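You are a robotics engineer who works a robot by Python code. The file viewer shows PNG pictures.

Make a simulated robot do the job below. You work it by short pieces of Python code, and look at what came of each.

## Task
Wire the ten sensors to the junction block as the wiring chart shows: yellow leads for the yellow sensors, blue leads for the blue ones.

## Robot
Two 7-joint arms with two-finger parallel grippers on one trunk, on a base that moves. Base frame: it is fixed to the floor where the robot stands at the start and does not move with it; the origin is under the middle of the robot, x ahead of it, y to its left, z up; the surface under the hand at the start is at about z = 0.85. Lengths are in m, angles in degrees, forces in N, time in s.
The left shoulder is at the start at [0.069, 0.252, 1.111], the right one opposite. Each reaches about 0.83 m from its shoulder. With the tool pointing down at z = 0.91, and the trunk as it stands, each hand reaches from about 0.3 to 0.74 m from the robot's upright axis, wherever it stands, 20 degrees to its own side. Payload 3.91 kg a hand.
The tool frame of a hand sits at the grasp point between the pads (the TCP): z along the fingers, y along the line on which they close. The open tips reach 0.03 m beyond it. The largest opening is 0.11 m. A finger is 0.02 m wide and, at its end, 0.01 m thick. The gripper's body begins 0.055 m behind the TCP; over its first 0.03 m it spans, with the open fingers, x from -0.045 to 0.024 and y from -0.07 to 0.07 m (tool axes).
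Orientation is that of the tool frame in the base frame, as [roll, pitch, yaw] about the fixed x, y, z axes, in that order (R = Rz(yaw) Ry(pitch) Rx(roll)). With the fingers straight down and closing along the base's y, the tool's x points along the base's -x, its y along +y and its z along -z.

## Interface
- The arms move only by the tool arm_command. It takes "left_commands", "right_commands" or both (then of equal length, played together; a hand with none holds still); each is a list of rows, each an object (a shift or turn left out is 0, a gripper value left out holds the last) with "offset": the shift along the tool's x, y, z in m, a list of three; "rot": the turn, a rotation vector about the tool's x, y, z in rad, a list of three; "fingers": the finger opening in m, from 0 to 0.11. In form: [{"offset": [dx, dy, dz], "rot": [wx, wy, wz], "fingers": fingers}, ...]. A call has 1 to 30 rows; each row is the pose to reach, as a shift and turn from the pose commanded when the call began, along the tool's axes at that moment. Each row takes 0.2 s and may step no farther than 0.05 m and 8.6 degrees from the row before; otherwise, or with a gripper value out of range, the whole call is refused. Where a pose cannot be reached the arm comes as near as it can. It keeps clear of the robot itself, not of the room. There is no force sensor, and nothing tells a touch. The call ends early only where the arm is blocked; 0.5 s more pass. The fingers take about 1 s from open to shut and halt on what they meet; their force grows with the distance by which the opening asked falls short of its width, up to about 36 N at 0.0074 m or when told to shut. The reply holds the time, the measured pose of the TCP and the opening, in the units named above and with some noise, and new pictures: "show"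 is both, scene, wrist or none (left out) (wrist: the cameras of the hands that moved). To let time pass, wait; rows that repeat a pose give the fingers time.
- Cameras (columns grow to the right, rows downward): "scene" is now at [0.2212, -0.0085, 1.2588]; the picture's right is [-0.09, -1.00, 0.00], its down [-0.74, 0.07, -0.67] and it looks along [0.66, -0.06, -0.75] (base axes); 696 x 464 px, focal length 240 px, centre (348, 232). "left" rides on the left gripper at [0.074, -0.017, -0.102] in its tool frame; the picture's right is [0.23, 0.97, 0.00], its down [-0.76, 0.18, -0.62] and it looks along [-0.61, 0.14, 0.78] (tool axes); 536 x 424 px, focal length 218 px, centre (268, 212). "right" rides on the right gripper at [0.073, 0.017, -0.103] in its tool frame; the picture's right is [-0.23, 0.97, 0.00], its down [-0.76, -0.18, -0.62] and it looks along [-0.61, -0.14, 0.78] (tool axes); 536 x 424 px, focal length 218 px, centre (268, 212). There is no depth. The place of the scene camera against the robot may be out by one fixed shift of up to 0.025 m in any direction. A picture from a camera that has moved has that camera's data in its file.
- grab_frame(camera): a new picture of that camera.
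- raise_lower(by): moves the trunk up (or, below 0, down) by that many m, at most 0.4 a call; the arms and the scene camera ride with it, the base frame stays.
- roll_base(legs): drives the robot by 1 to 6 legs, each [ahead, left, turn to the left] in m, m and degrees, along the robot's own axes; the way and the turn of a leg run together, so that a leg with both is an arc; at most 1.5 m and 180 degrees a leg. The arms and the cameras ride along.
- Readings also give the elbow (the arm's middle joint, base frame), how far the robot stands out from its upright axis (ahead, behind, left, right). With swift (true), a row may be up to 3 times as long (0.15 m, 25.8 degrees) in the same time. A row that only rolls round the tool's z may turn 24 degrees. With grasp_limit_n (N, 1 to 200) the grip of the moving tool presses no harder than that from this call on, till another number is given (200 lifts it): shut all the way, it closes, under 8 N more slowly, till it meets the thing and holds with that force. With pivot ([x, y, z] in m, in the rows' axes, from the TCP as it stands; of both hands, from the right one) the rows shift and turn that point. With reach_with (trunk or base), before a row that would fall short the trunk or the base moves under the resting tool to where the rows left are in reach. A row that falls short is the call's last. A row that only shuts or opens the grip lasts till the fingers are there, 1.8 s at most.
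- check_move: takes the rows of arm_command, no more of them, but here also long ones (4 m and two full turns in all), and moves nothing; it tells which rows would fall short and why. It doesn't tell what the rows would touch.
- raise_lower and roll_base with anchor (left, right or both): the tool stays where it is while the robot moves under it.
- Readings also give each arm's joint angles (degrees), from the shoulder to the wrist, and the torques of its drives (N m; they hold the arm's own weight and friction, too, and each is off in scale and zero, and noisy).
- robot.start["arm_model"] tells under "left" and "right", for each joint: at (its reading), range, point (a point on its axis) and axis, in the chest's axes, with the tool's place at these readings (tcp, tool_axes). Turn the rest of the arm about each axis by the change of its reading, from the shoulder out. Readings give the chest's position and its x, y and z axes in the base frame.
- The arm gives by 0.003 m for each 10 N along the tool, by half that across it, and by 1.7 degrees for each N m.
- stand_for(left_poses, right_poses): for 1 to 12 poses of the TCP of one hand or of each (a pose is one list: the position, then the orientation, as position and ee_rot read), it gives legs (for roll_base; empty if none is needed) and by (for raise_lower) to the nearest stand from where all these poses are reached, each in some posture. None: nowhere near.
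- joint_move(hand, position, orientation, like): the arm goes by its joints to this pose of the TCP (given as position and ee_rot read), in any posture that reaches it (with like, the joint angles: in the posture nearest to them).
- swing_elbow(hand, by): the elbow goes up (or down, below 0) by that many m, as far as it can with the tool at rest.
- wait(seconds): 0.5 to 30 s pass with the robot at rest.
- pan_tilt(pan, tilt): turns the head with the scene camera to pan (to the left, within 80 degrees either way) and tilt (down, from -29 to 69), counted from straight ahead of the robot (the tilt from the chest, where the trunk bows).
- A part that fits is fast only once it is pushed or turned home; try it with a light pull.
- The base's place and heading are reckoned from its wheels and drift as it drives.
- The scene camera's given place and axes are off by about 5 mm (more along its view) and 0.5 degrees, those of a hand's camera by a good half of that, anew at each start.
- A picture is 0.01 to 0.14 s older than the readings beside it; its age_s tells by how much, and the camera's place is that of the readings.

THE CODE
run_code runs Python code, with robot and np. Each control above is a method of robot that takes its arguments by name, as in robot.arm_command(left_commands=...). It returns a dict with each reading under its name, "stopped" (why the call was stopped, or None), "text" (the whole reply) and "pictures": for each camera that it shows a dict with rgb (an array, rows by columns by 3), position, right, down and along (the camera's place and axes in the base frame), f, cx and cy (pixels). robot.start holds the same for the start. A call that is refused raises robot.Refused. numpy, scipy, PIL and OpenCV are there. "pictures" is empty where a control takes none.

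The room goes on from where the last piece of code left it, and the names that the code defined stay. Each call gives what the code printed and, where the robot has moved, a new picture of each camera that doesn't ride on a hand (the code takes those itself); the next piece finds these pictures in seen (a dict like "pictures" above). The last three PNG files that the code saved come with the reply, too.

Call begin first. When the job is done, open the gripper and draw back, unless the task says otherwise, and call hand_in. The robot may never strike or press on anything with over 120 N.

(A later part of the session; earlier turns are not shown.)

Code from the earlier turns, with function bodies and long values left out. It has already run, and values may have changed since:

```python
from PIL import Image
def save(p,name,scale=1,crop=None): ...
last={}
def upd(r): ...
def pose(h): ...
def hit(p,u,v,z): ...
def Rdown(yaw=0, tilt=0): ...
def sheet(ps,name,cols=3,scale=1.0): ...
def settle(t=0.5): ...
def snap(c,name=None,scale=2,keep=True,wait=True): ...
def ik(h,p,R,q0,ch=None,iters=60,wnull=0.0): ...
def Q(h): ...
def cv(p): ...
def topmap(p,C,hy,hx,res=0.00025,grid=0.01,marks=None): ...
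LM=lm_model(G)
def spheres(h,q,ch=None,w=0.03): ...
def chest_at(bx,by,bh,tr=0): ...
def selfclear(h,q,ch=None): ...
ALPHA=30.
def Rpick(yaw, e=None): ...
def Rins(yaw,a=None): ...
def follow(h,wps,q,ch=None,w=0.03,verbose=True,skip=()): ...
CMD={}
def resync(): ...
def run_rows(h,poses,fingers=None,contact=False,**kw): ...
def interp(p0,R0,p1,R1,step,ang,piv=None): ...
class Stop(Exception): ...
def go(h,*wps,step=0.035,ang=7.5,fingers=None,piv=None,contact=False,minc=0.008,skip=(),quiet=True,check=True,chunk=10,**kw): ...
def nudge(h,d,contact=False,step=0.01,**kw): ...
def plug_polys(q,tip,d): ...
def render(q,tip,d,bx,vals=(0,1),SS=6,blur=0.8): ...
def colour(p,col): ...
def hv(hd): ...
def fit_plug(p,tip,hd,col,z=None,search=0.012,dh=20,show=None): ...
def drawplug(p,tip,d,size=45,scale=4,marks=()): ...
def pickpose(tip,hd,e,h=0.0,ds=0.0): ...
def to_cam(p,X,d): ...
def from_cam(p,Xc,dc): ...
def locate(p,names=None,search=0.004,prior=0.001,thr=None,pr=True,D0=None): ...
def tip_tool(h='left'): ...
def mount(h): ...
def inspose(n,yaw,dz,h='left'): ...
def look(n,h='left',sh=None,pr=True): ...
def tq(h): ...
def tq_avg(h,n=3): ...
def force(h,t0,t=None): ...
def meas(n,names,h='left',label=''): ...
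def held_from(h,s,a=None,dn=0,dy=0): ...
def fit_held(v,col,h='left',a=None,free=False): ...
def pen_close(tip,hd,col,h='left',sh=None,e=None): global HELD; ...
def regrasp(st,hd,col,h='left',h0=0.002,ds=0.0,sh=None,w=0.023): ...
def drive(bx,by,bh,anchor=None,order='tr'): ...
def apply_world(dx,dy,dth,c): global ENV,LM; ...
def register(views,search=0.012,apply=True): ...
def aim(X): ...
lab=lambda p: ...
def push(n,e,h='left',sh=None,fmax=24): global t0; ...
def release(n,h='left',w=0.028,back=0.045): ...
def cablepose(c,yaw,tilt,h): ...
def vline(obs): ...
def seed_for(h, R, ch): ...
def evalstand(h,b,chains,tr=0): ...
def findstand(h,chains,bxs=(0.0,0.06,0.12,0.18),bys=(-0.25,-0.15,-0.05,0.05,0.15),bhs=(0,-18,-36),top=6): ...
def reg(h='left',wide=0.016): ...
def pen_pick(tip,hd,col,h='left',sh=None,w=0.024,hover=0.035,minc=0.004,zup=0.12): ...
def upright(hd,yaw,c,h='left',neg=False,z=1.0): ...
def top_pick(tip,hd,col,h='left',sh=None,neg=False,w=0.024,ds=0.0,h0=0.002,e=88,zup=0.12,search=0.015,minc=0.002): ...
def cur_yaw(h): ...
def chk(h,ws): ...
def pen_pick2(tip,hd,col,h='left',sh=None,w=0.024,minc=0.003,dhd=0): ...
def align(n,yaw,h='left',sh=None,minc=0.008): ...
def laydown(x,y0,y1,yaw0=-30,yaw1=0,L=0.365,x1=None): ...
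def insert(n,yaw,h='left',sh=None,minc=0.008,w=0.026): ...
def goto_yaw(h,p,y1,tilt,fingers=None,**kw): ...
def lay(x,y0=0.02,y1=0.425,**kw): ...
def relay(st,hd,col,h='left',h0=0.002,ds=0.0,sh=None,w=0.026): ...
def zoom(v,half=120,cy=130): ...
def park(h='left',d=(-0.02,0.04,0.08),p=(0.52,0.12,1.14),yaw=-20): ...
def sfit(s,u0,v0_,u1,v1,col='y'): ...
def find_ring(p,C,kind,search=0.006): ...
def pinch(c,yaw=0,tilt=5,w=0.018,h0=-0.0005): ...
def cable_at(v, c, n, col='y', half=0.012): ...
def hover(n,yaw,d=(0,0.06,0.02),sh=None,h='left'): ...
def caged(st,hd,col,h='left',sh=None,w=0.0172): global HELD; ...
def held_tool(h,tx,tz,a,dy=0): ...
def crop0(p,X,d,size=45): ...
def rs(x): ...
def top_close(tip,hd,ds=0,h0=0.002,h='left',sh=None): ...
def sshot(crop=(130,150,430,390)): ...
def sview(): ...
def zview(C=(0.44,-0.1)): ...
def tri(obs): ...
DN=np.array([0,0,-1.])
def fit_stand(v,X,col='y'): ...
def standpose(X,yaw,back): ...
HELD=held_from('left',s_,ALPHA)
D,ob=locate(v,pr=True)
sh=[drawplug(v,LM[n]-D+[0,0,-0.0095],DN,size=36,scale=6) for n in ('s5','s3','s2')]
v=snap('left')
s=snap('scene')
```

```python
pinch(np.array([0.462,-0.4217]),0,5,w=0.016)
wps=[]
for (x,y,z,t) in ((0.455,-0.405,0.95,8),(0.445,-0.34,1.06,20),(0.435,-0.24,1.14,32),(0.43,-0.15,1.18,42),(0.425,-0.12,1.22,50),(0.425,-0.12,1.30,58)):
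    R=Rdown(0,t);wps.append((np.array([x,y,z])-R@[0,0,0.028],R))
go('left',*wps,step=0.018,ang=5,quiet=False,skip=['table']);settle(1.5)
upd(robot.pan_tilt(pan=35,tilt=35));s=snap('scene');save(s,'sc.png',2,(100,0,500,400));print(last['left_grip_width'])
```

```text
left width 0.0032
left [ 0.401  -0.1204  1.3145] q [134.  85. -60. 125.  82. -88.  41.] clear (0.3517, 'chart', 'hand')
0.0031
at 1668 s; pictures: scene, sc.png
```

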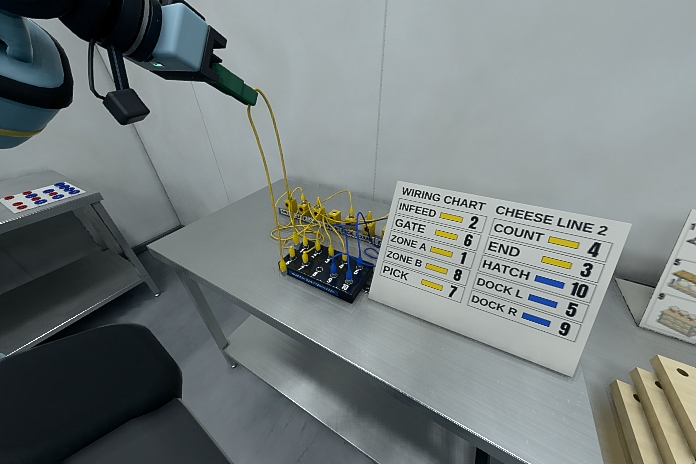

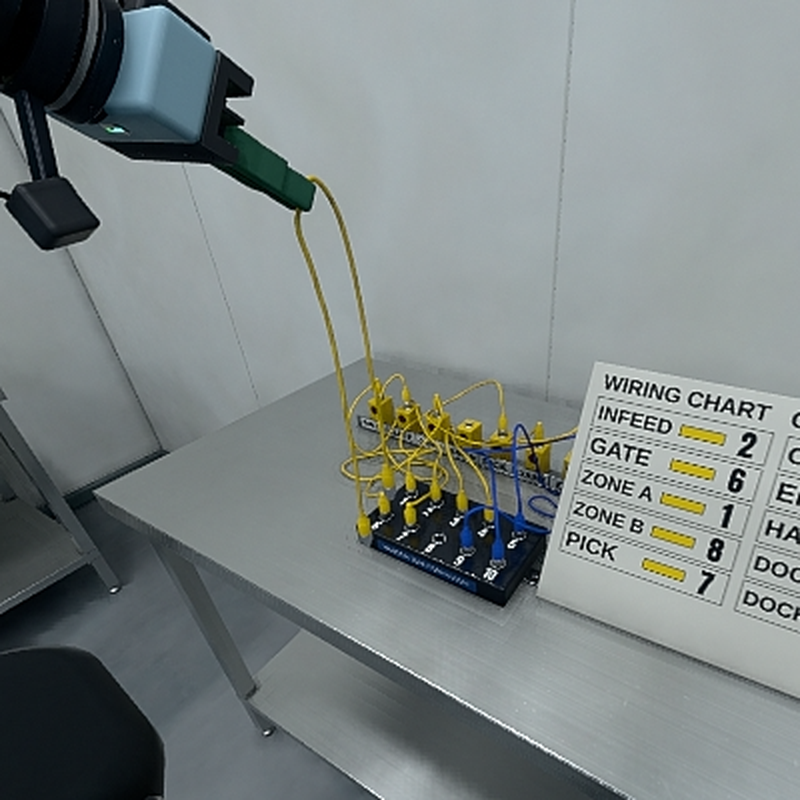

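```python
p,R=CMD['left'];go('left',(p+[0.0,0,0.035],Rdown(0,60)),step=0.012)
drive(-0.04,-0.30,-3);upd(robot.pan_tilt(pan=15,tilt=35))
drive(0.04,-0.05,-5,anchor='left');settle(1.5);print(pose('left')[0],Q('left').round())
s=snap('scene');save(s,'sc.png',1.5)
print([(np.round(p+R@[0,0,0.028],3)) for p,R in laydown(0.45,0.04,0.39,L=0.355)])
```

```text
base [-0.0436, -0.3018, -3.1] stopped: None []
base [0.0161, -0.146, -3.3] stopped: None []
[0.3985 0.091  1.3494] [ 145.   57.  -58.  133.   84. -108.   73.]
[array([0.45 , 0.04 , 1.205]), array([0.45 , 0.107, 1.197]), array([0.45 , 0.172, 1.174]), array([0.45 , 0.233, 1.138]), array([0.45 , 0.286, 1.089]), array([0.45 , 0.331, 1.029]), array([0.45 , 0.366, 0.962]), array([0.45 , 0.39 , 0.867])]
at 1682 s; pictures: scene, sc.png
```

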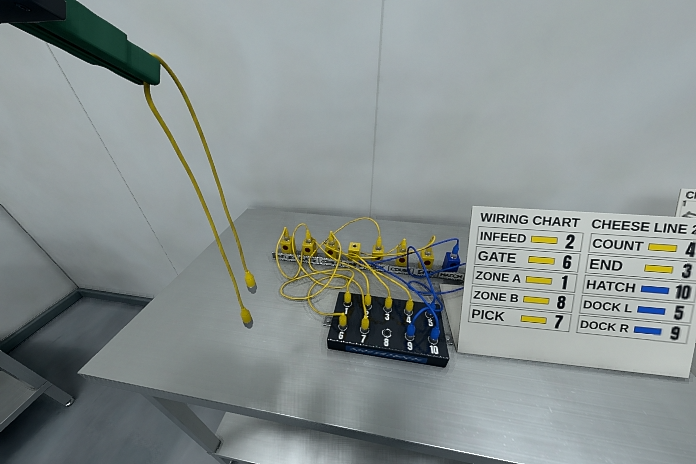

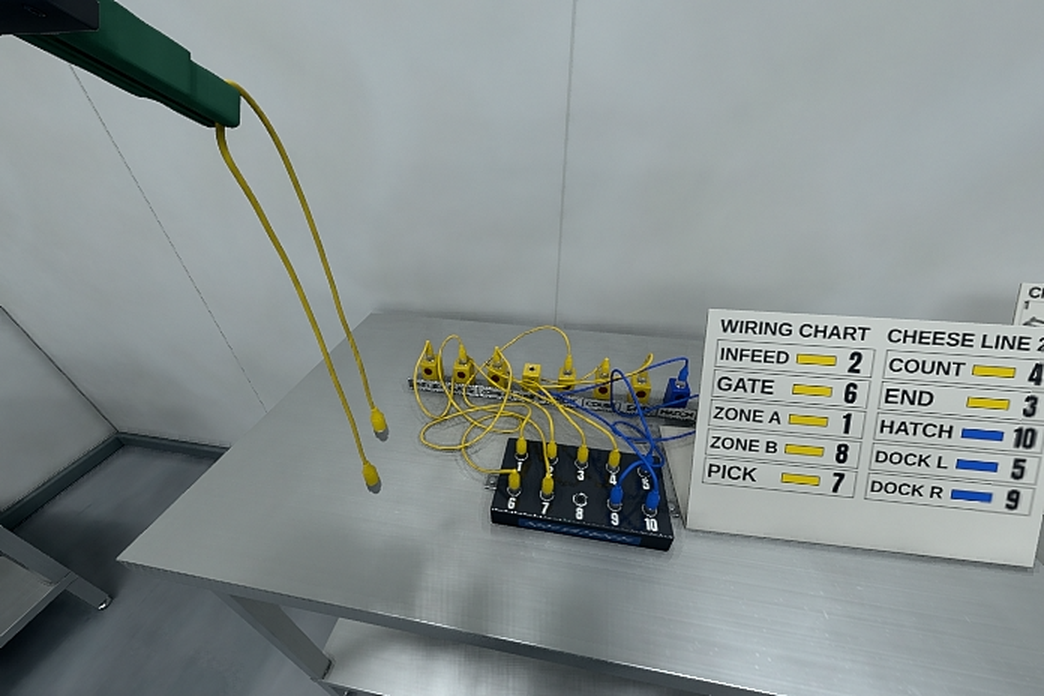

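```python
p,R=CMD['left'];go('left',(p+[0.07,0.0,0.0],Rdown(-10,60)),step=0.012)
drive(-0.03,-0.09,-5);upd(robot.pan_tilt(pan=15,tilt=38));settle(1.0)
lay(0.455,0.035,0.385,L=0.35,yaw0=-15)
go('left',([0.45,0.25,1.02],Rdown(30,0)))
s=snap('scene');Image.fromarray(topmap(s,np.array([0.46,0.2,0.855]),0.25,0.12,0.0005,0.02)).save('tm2.png')
```

```text
base [-0.0345, -0.0883, -4.7] stopped: None []
left [0.4531 0.3868 0.8942] q [ 93.  81. -84.  98.  83. -73.  24.] clear (0.0324, 'table', 'hand')
left width 0.0238
at 1706 s; pictures: scene, tm2.png
```

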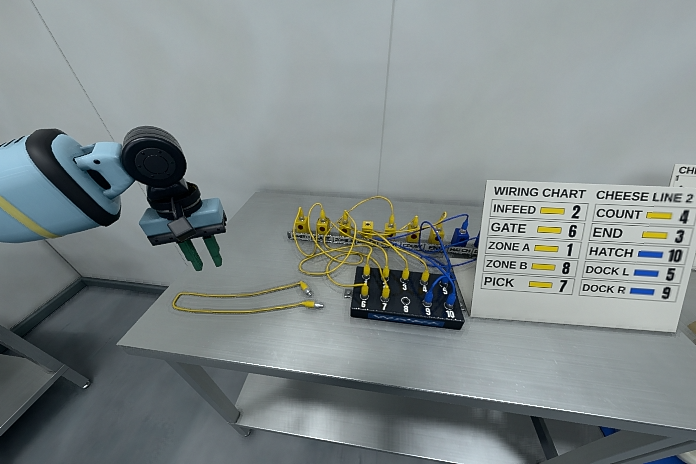

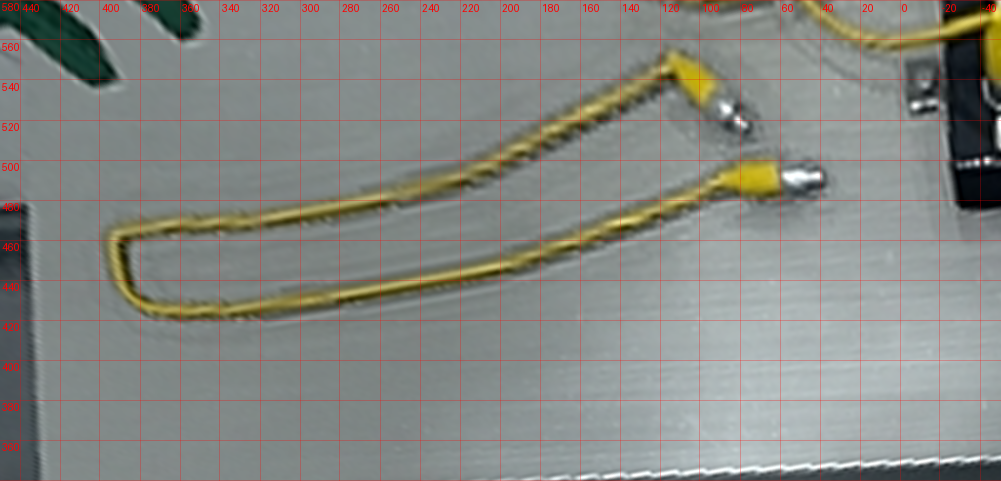

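```python
vs=reg('left',0.016)
goto_yaw('left',[0.50,0.13,0.98],88,-10,fingers=0.021,quiet=False)
v=snap('left');save(v,'l.png',2)
Image.fromarray(topmap(v,np.array([0.52,0.09,0.857]),0.09,0.07,0.0002,0.01)).save('tm.png')
s=snap('scene');save(s,'sc.png',4,(250,220,400,340))
```

```text
register [ 0.58 -2.71  0.07 -0.01  0.06 -0.02  0.   -0.   -0.  ] [('sp8', 0.0)]
left [0.4986 0.1286 0.9804] q [105.  53. -81. 100.  92. -86. 140.] clear (0.1175, 'table', 'hand')
at 1710 s; pictures: scene, l.png, tm.png, sc.png
```

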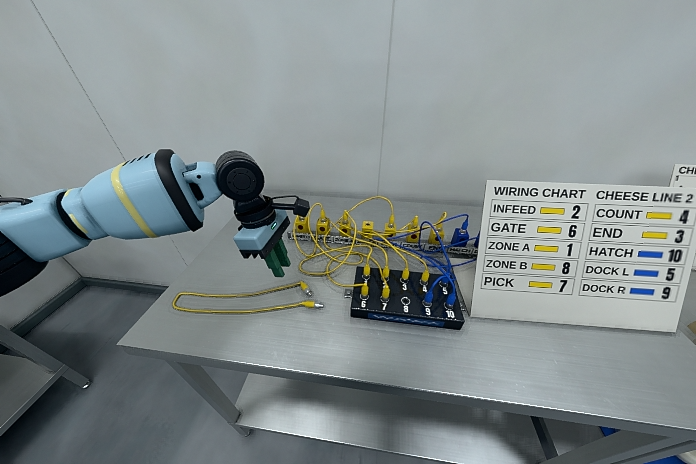

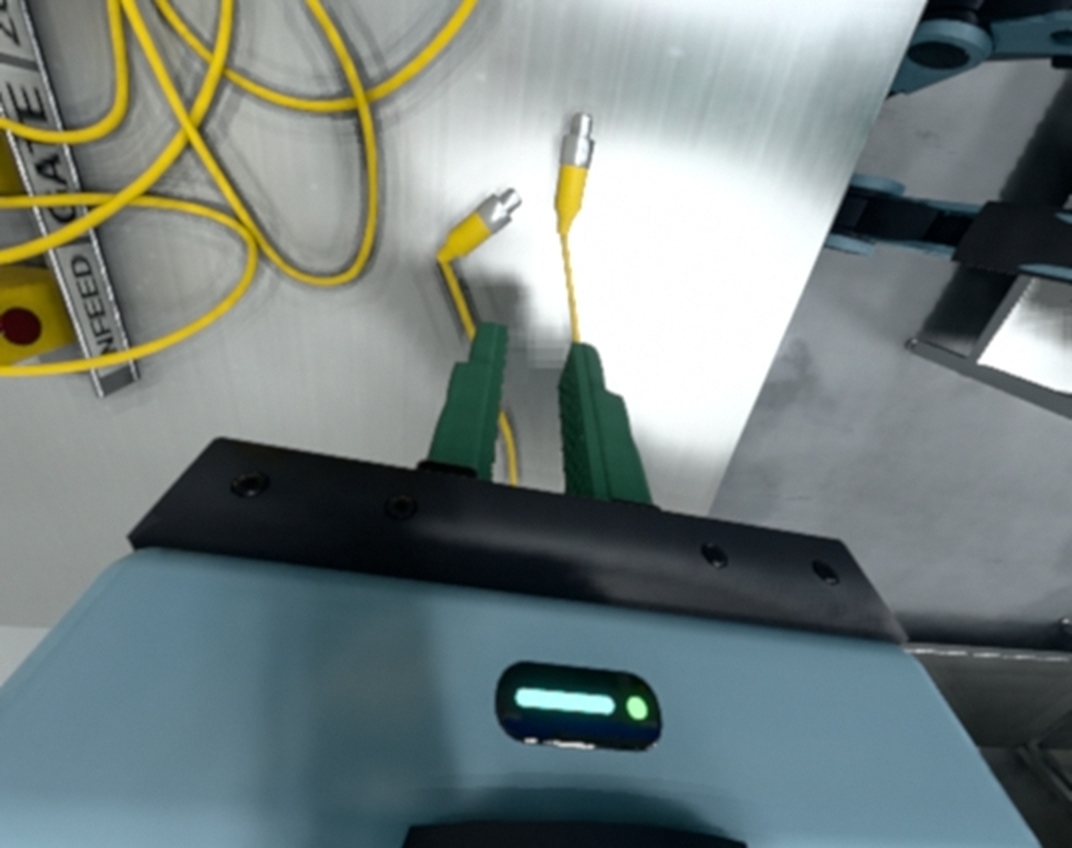

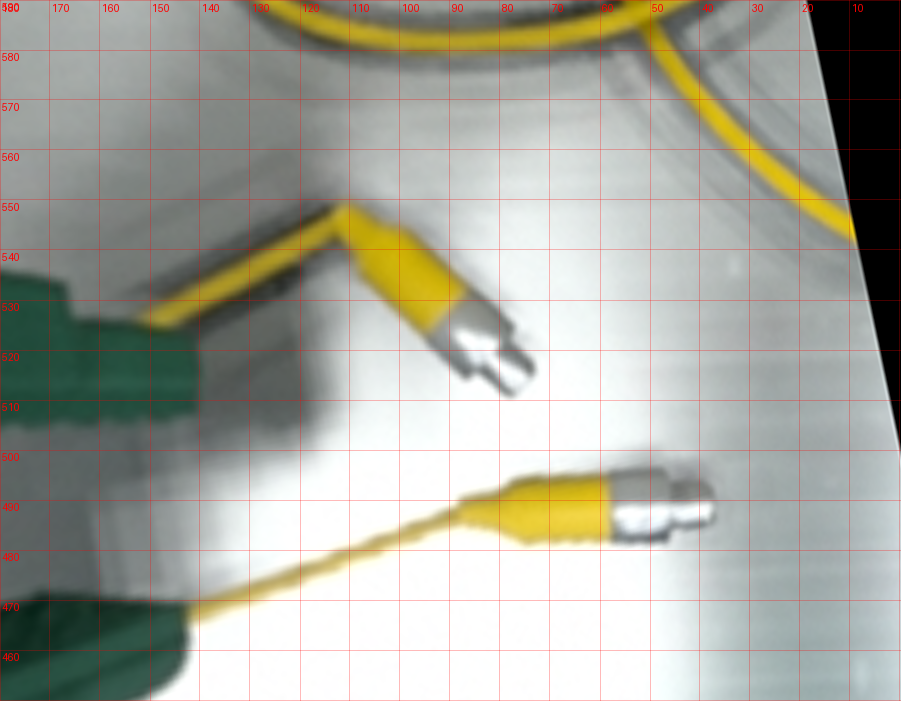

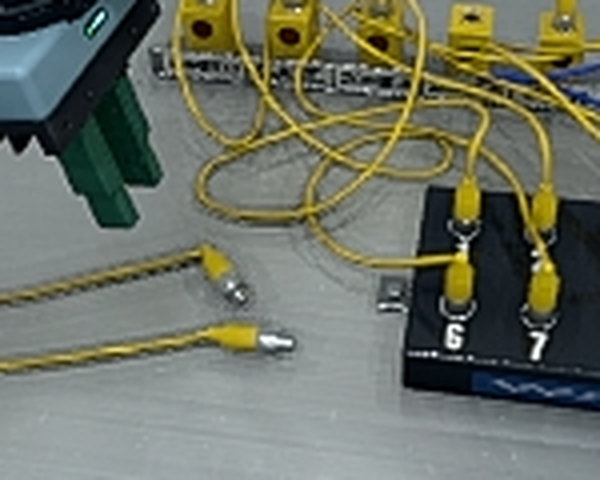

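```python
sh=[];tip=np.array([0.4893,0.037]);hd=-88
go('left',pickpose(tip,hd,80,0.10),fingers=0.020); go('left',pickpose(tip,hd,55,0.07),quiet=False)
try: pen_pick2(tip,hd,'y',sh=sh,w=0.020)
finally:
    if sh: sheet(sh,'pk.png',3)
```

```text
left [0.4882 0.0793 0.9504] q [ 92.  56. -74. 103. 102. -64. 136.] clear (0.0882, 'table', 'hand')
left [0.4883 0.0852 0.9055] q [ 71.  58. -63.  94. 127. -52. 104.] clear (0.0437, 'table', 'hand')
(array([0.4887, 0.0376, 0.857 ]), np.float64(-88.69444980281207), 0.75, 0.155)
(array([0.4899, 0.0387, 0.857 ]), np.float64(-87.17385976877527), 0.71, 0.108)
left width 0.0134
held s 29.0 0.184 z 0.8735
at 1719 s; pictures: scene, pk.png
```

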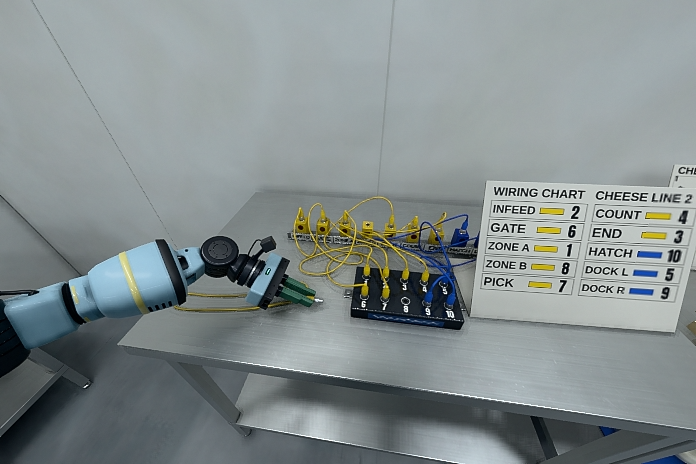

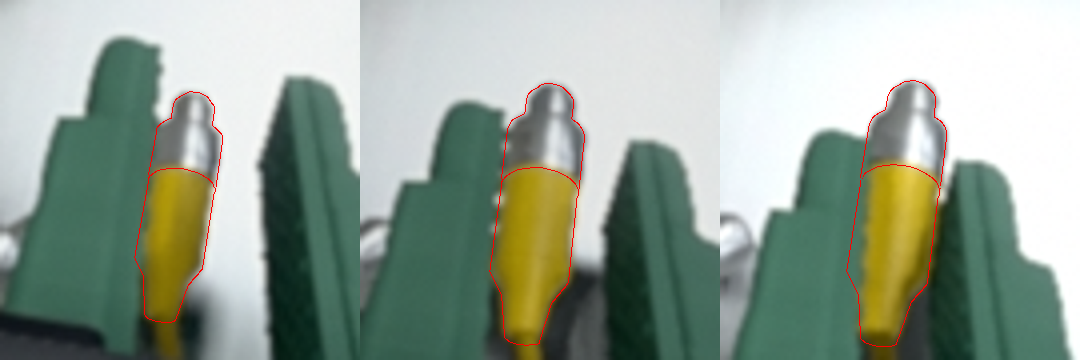

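```python
sh=[];p,R=CMD['left']
go('left',(p+[0,0,0.05],Rdown(92,-55)),([0.50,0.07,1.02],Rdown(80,-15)),([0.50,0.04,1.05],Rdown(45,10)),step=0.02,ang=6,quiet=False);sshot((100,170,480,400))
go('left',([0.49,-0.02,1.05],Rdown(15,25)),([0.48,-0.08,1.05],Rdown(-5,30)),step=0.02,ang=6,quiet=False);sshot((100,170,480,400))
sheet(sh,'d.png',2);v=snap('left');save(v,'l.png',1.5)
```

```text
left [0.4991 0.0392 1.0515] q [ 116.   34.  -84.   99.   85. -101.  114.] clear (0.1603, 'block', 'hand')
left [ 0.4795 -0.0799  1.0492] q [119.  24. -90. 111.  66. -89.  87.] clear (0.1493, 'block', 'hand')
at 1727 s; pictures: scene, d.png, l.png
```

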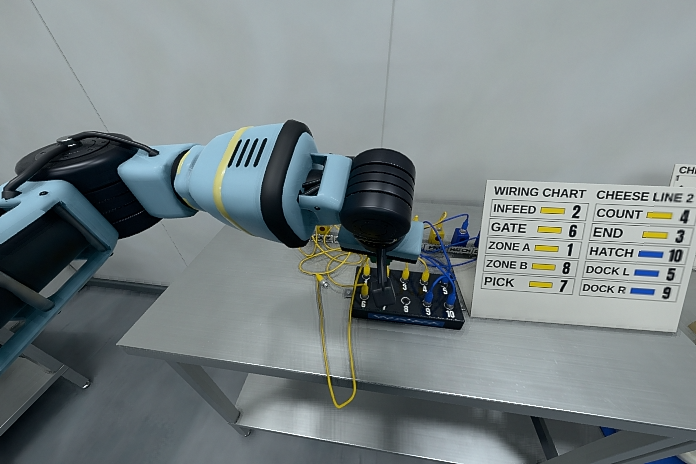

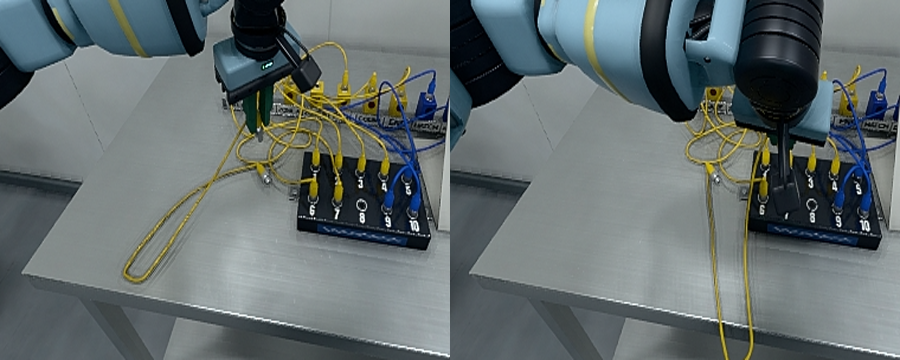

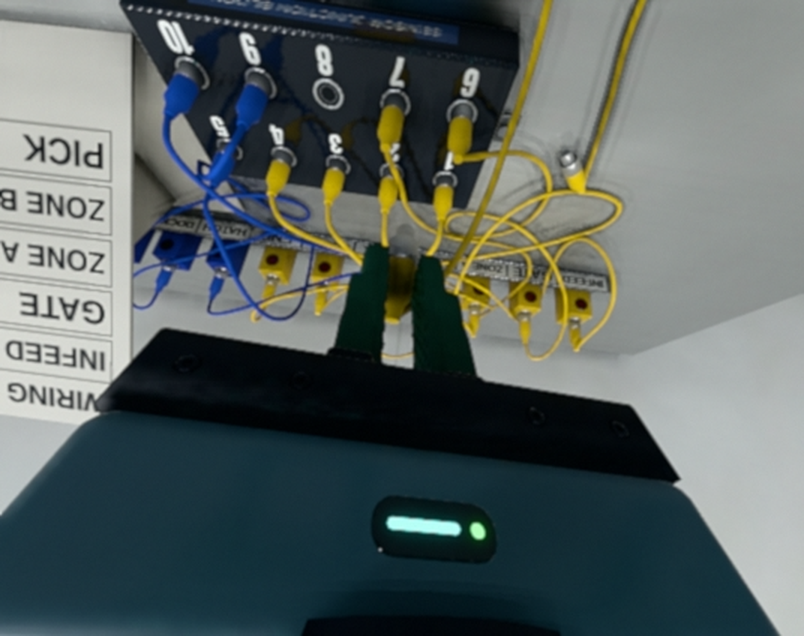

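```python
sh=[]
go('left',([0.50,0.02,1.14],Rdown(-5,35)),([0.50,0.10,1.28],Rdown(-8,52)),step=0.02,quiet=False);sshot((100,170,480,400))
q=Q('left')
for z,t in ((1.40,65),(1.48,75),(1.55,85)):
    q,ok=ik('left',np.array([0.50,0.10,z]),Rdown(-8,t),q,None,40);print(ok,q.round())
go('left',([0.50,0.10,1.40],Rdown(-8,65)),([0.50,0.10,1.48],Rdown(-8,75)),step=0.015,quiet=False);settle(1.0);sshot((100,170,480,400))
sheet(sh,'d.png',2)
```

```text
left [0.5012 0.1006 1.2811] q [137.  53. -75. 117.  73. -88.  60.] clear (0.3404, 'table', 'upper')
True [145.  49. -71. 109.  69. -88.  55.]
True [150.  45. -69. 102.  65. -85.  51.]
True [153.  42. -68.  95.  59. -80.  48.]
left [0.5001 0.0998 1.4807] q [149.  45. -69. 102.  64. -85.  51.] clear (0.3651, 'table', 'upper')
at 1738 s; pictures: scene, d.png
```

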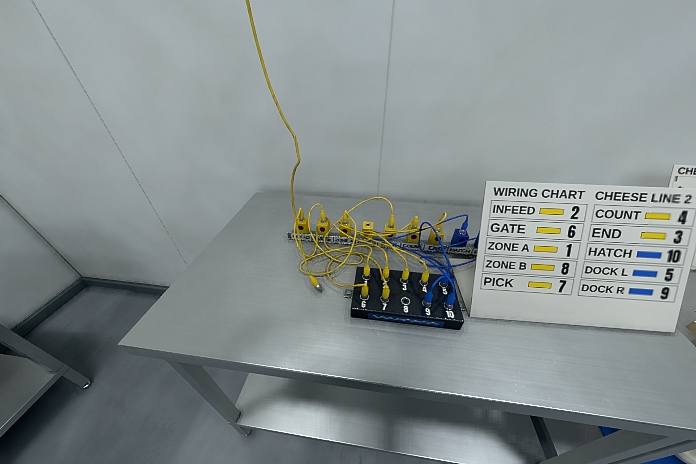

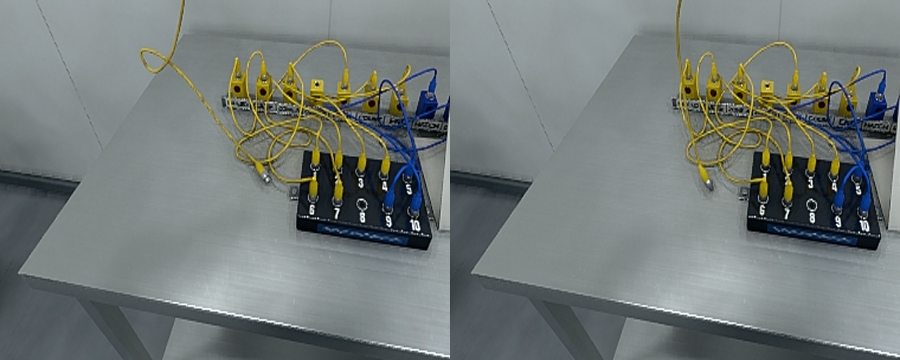

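```python
sh=[]
go('left',([0.50,0.08,1.54],Rdown(-8,80)),step=0.008,quiet=False);settle(1.0);zview((0.49,0.1))
go('left',([0.50,0.07,1.575],Rdown(-8,82)),step=0.008,quiet=False);settle(2.0);zview((0.49,0.1))
sheet(sh,'d.png',2)
```

```text
left [0.4999 0.0791 1.5397] q [154.  39. -69.  93.  62. -84.  49.] clear (0.3667, 'table', 'upper')
left [0.5013 0.0695 1.5746] q [154.  34. -66.  86.  60. -84.  46.] clear (0.3683, 'table', 'upper')
at 1746 s; pictures: scene, d.png
```

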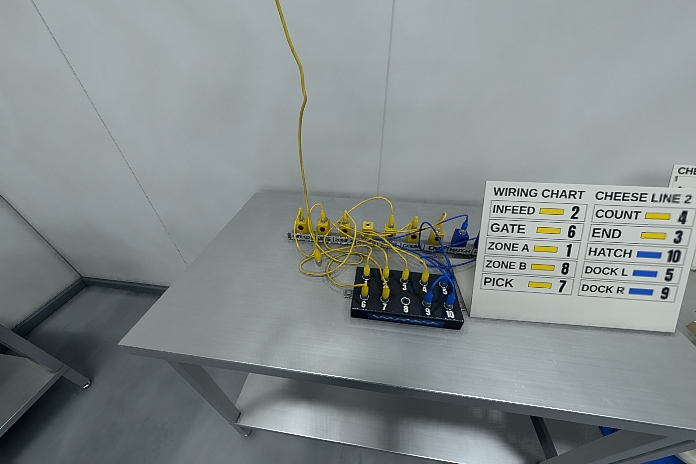

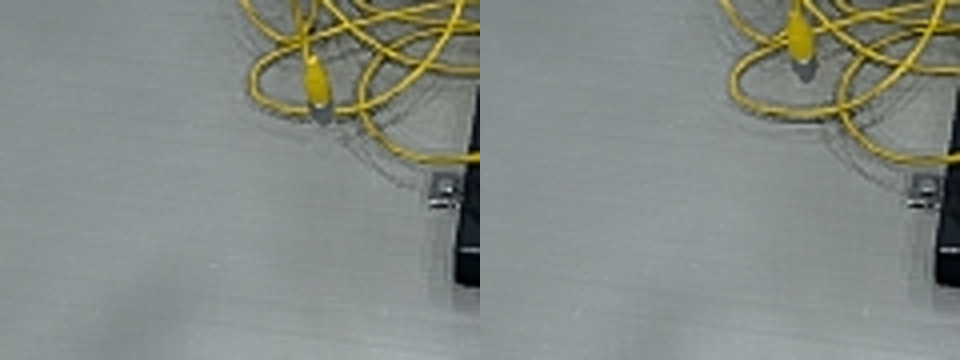

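```python
s=snap('scene');P=hit(cv(s),319,267,0.925);print(P)
p=CMD['left'][0];d=np.array([0.465-P[0],0.07-P[1],0]);print(d)
sh=[];b=p+d
go('left',(b,Rdown(-8,82)),step=0.005,quiet=False);settle(3.0);zview((0.47,0.1))
go('left',([b[0],b[1],1.505],Rdown(-8,80)),step=0.006);settle(0.5);zview((0.47,0.1))
go('left',([b[0],b[1]+0.03,1.48],Rdown(-8,77)),([b[0]+0.01,b[1]+0.10,1.43],Rdown(-8,70)),([b[0]+0.04,b[1]+0.18,1.35],Rdown(-8,62)),step=0.012,quiet=False);settle(0.5);zview((0.47,0.1))
sheet(sh,'d.png',3)
```

```text
[0.5472 0.0599 0.925 ]
[-0.0822  0.0101  0.    ]
left [0.4186 0.081  1.5757] q [156.  37. -58.  97.  63. -96.  49.] clear (0.3654, 'table', 'upper')
!! left off by [0.4 0.4 4.5] [ 0.2  0.3 -0. ] None ["left hand out of reach, approached as far as the arm can: row 2 (row 2: the arm would meet the robot's body; short by 0.004 m and 0.0 degrees)"]
Traceback (most recent call last):
  File "code197", line 5, in <module>
    go('left',([b[0],b[1],1.505],Rdown(-8,80)),step=0.006);settle(0.5);zview((0.47,0.1))
    ~~^^^^^^^^^^^^^^^^^^^^^^^^^^^^^^^^^^^^^^^^^^^^^^^^^^^^
  File "code31", line 47, in go
    if r.get('bad'): raise Stop('move ended off')
                     ^^^^^^^^^^^^^^^^^^^^^^^^^^^^
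Stop: move ended off
at 1761 s; pictures: scene
```

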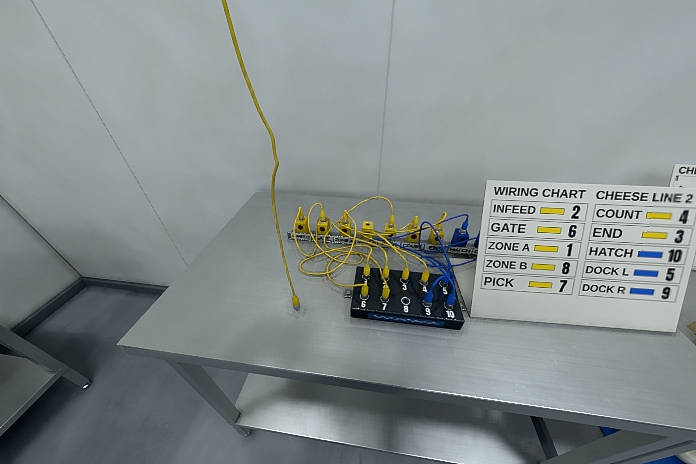

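```python
resync();p=pose('left')[0];print(p,Q('left').round());sh=[];zview((0.47,0.1))
go('left',([p[0]+0.025,p[1]+0.04,1.49],Rdown(-8,75)),step=0.01,quiet=False);zview((0.47,0.1))
go('left',([p[0]+0.05,p[1]+0.11,1.43],Rdown(-8,68)),([p[0]+0.09,p[1]+0.18,1.35],Rdown(-8,60)),step=0.012,quiet=False);settle(0.5);zview((0.47,0.1))
sheet(sh,'d.png',3)
```

```text
[0.4185 0.0804 1.5095] [151.  42. -59. 110.  64. -97.  56.]
left [0.4442 0.12   1.4891] q [147.  48. -57. 108.  67. -95.  51.] clear (0.3618, 'table', 'upper')
left [0.5088 0.2612 1.3474] q [128.  70. -57. 109.  75. -83.  33.] clear (0.3295, 'table', 'fore')
at 1773 s; pictures: scene, d.png
```

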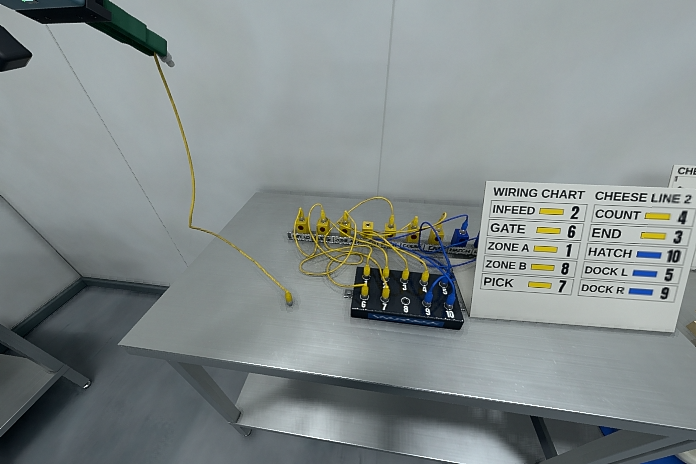

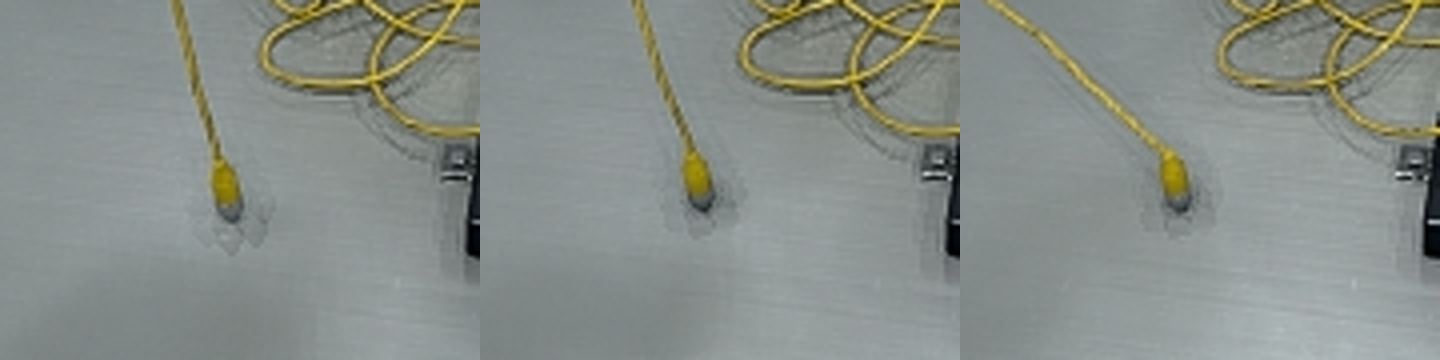

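```python
sh=[]
go('left',([0.57,0.25,1.26],Rdown(-8,48)),([0.61,0.15,1.19],Rdown(-8,38)),([0.63,0.04,1.15],Rdown(-8,30)),step=0.015,quiet=False);settle(0.5);sshot((150,160,480,380))
drive(0.08,-0.12,-7,anchor='left'); upd(robot.pan_tilt(pan=15,tilt=40)); vs=reg('left',0.016)
v=snap('left');save(v,'l.png',2);sheet(sh,'d.png',1)
```

```text
left [0.6307 0.0396 1.1508] q [114.  30. -71.  82.  67. -89.  44.] clear (0.2424, 'sensors', 'hand')
base [0.0832, -0.1197, -6.9] stopped: None []
register [-1.15 -0.24  0.    0.03  0.01  0.01 -0.    0.   -0.  ] [('sp8', 0.0)]
at 1787 s; pictures: scene, l.png, d.png
```

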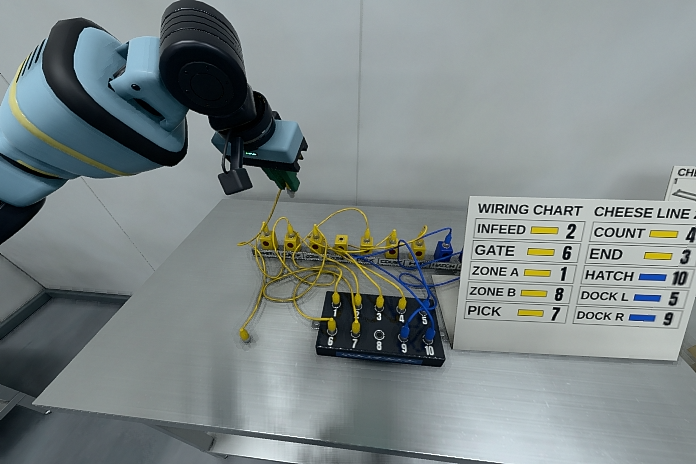

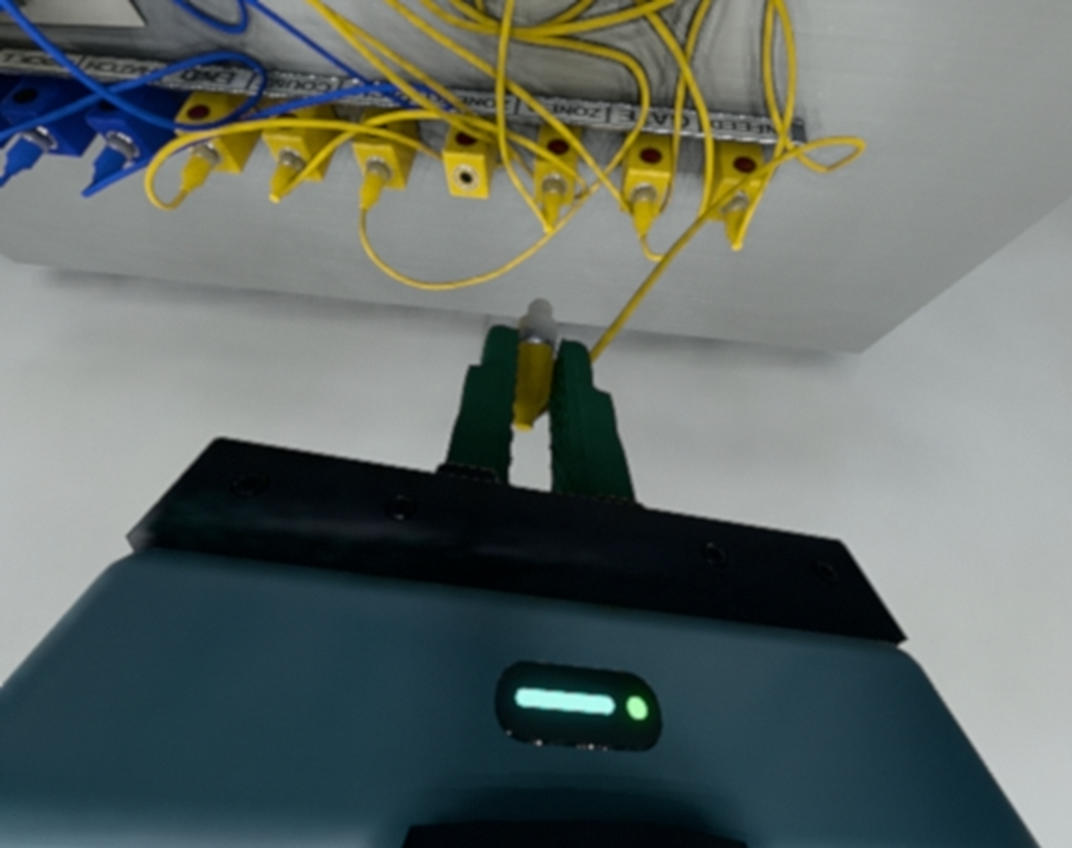

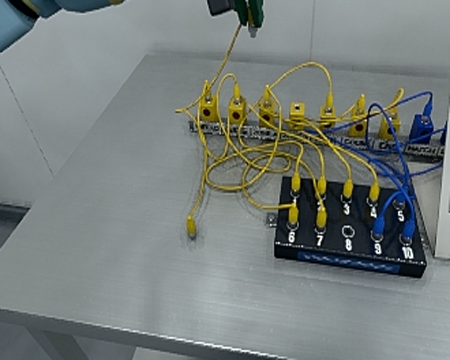

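```python
sh=[]
go('left',([0.62,-0.08,1.12],Rdown(-8,30)),([0.68,-0.07,1.07],Rdown(-8,30)),step=0.015,quiet=False)
hover('s4',-8,d=(-0.02,-0.01,0.03),sh=sh)
v=snap('left');save(v,'l.png',2);print(fit_held(v,'y','left',ALPHA))
s=snap('scene');save(s,'sc.png',3,(200,170,470,380))
sheet([drawplug(v,*from_cam(v,*HELD))],'d.png',1)
```

```text
left [ 0.6809 -0.0709  1.07  ] q [109.  30. -77.  99.  62. -89.  65.] clear (0.1471, 'chart', 'hand')
left [ 0.7352 -0.0308  1.011 ] q [103.  32. -78.  90.  58. -80.  56.] clear (0.0851, 'sensors', 'hand')
(np.float64(0.029300000000000017), 0.169)
at 1794 s; pictures: scene, l.png, sc.png, d.png
```

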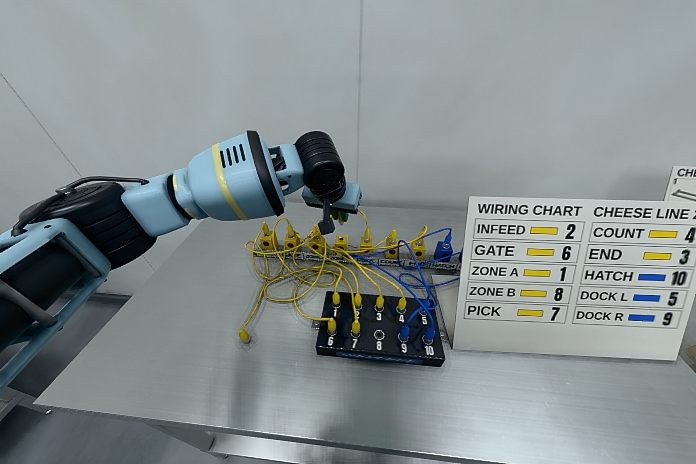

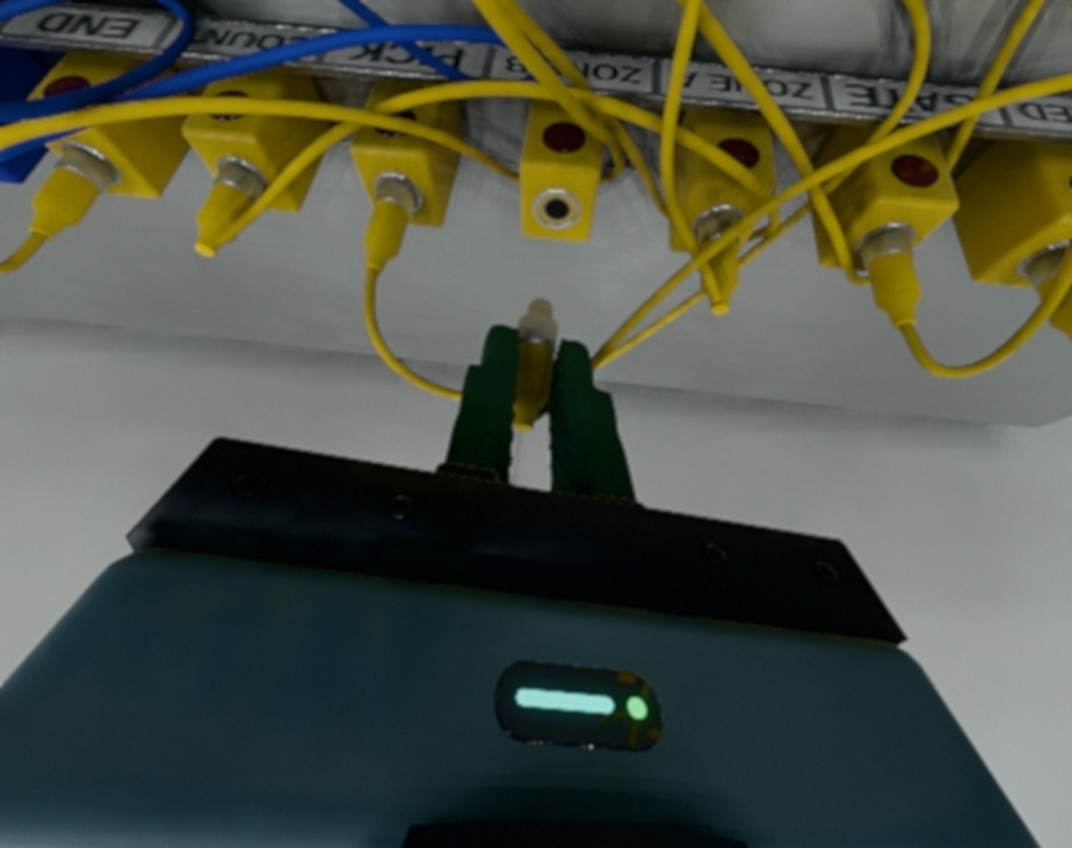

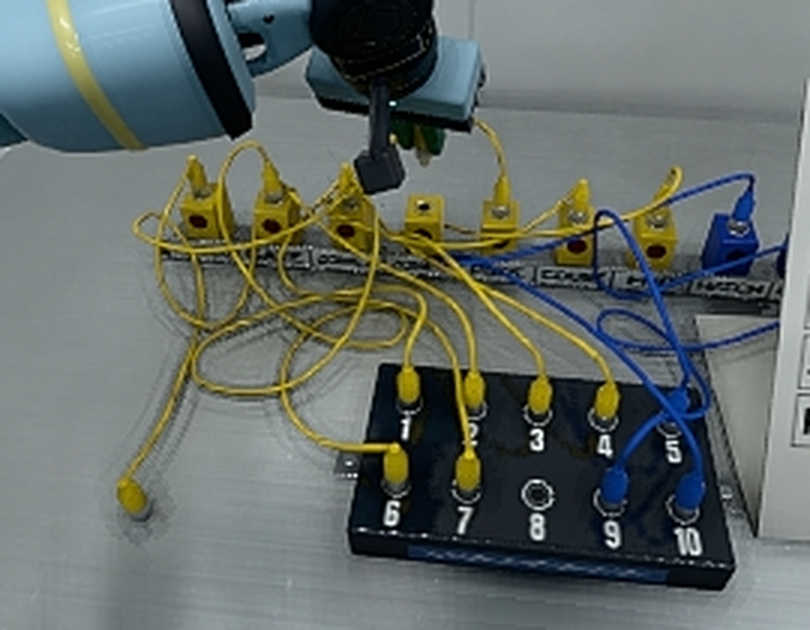

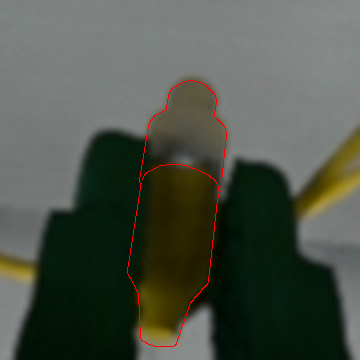

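```python
sh=[]
try: insert('s4',-8,sh=sh)
finally:
    if sh: sheet(sh,'ins.png',3)
```

```text
left [ 0.7352 -0.0311  0.9853] q [102.  33. -80.  89.  56. -77.  57.] clear (0.0624, 'sensors', 'hand')
 look 1 [ 0.  -0.5 24.8] mean [ 0.  -0.5 24.8]
 look 1 [-0.2  0.4 16. ] mean [-0.1  0.2 16. ]
 rings ['s4 0.98 0.0'] D [ 0.8 -0.7  1. ]
 look 1 [ 1.2 -1.  11.2] mean [ 0.4 -0.3 11.7]
['0:-0.3/1N', '-2:-1.0/3N', '-4:-2.7/4N', '-6:-4.0/7N', '-8:-3.3/9N', '-10:-4.4/10N', '-12:-5.0/12N', '-13:-9.2/9N', '-14:-8.2/11N', '-16:-9.4/12N', '-18:-9.4/15N', '-19:-8.6/17N']
 end tip [-0.9  0.5 -8.6] F [-2.1  3.4 17.4] rings 0
 pull tip [-0.9  0.8 -8.5] F [ 1.3 -0.2 -7.2]
 SEATED
left width 0.0262
at 1812 s; pictures: scene, ins.png
```

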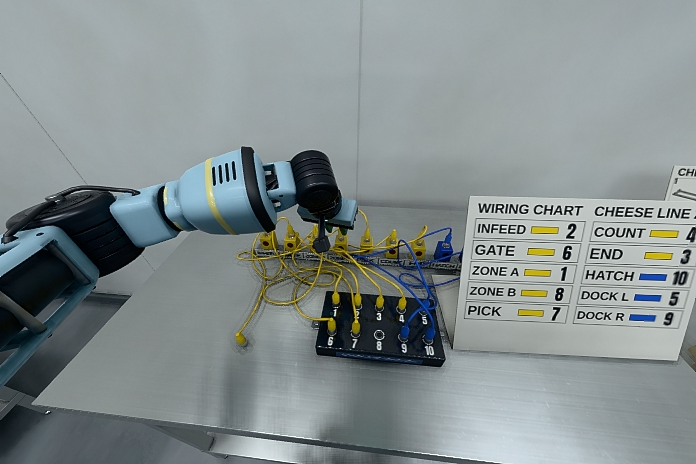

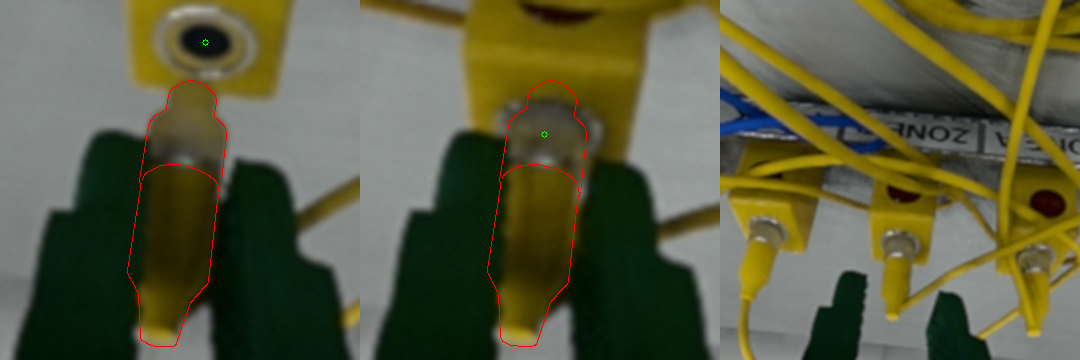

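```python
park(d=(-0.03,0.0,0.08),p=(0.62,0.03,1.12),yaw=-10)
drive(-0.06,-0.11,-6); upd(robot.pan_tilt(pan=15,tilt=38)); vs=reg('left',0.016)
go('left',([0.45,0.12,1.0],Rdown(-10,15)),quiet=False,fingers=0.032)
v=snap('left');save(v,'l.png',2)
s=snap('scene');save(s,'sc.png',3,(220,170,470,380))
```

```text
base [-0.058, -0.1125, -7.1] stopped: None []
register [ 0.5   0.77 -0.02 -0.01 -0.02 -0.01 -0.   -0.   -0.  ] [('sp8', 0.0)]
left [0.4508 0.1202 1.0006] q [ 97.  61. -72. 119.  74. -89.  53.] clear (0.1389, 'table', 'hand')
at 1820 s; pictures: scene, l.png, sc.png
```

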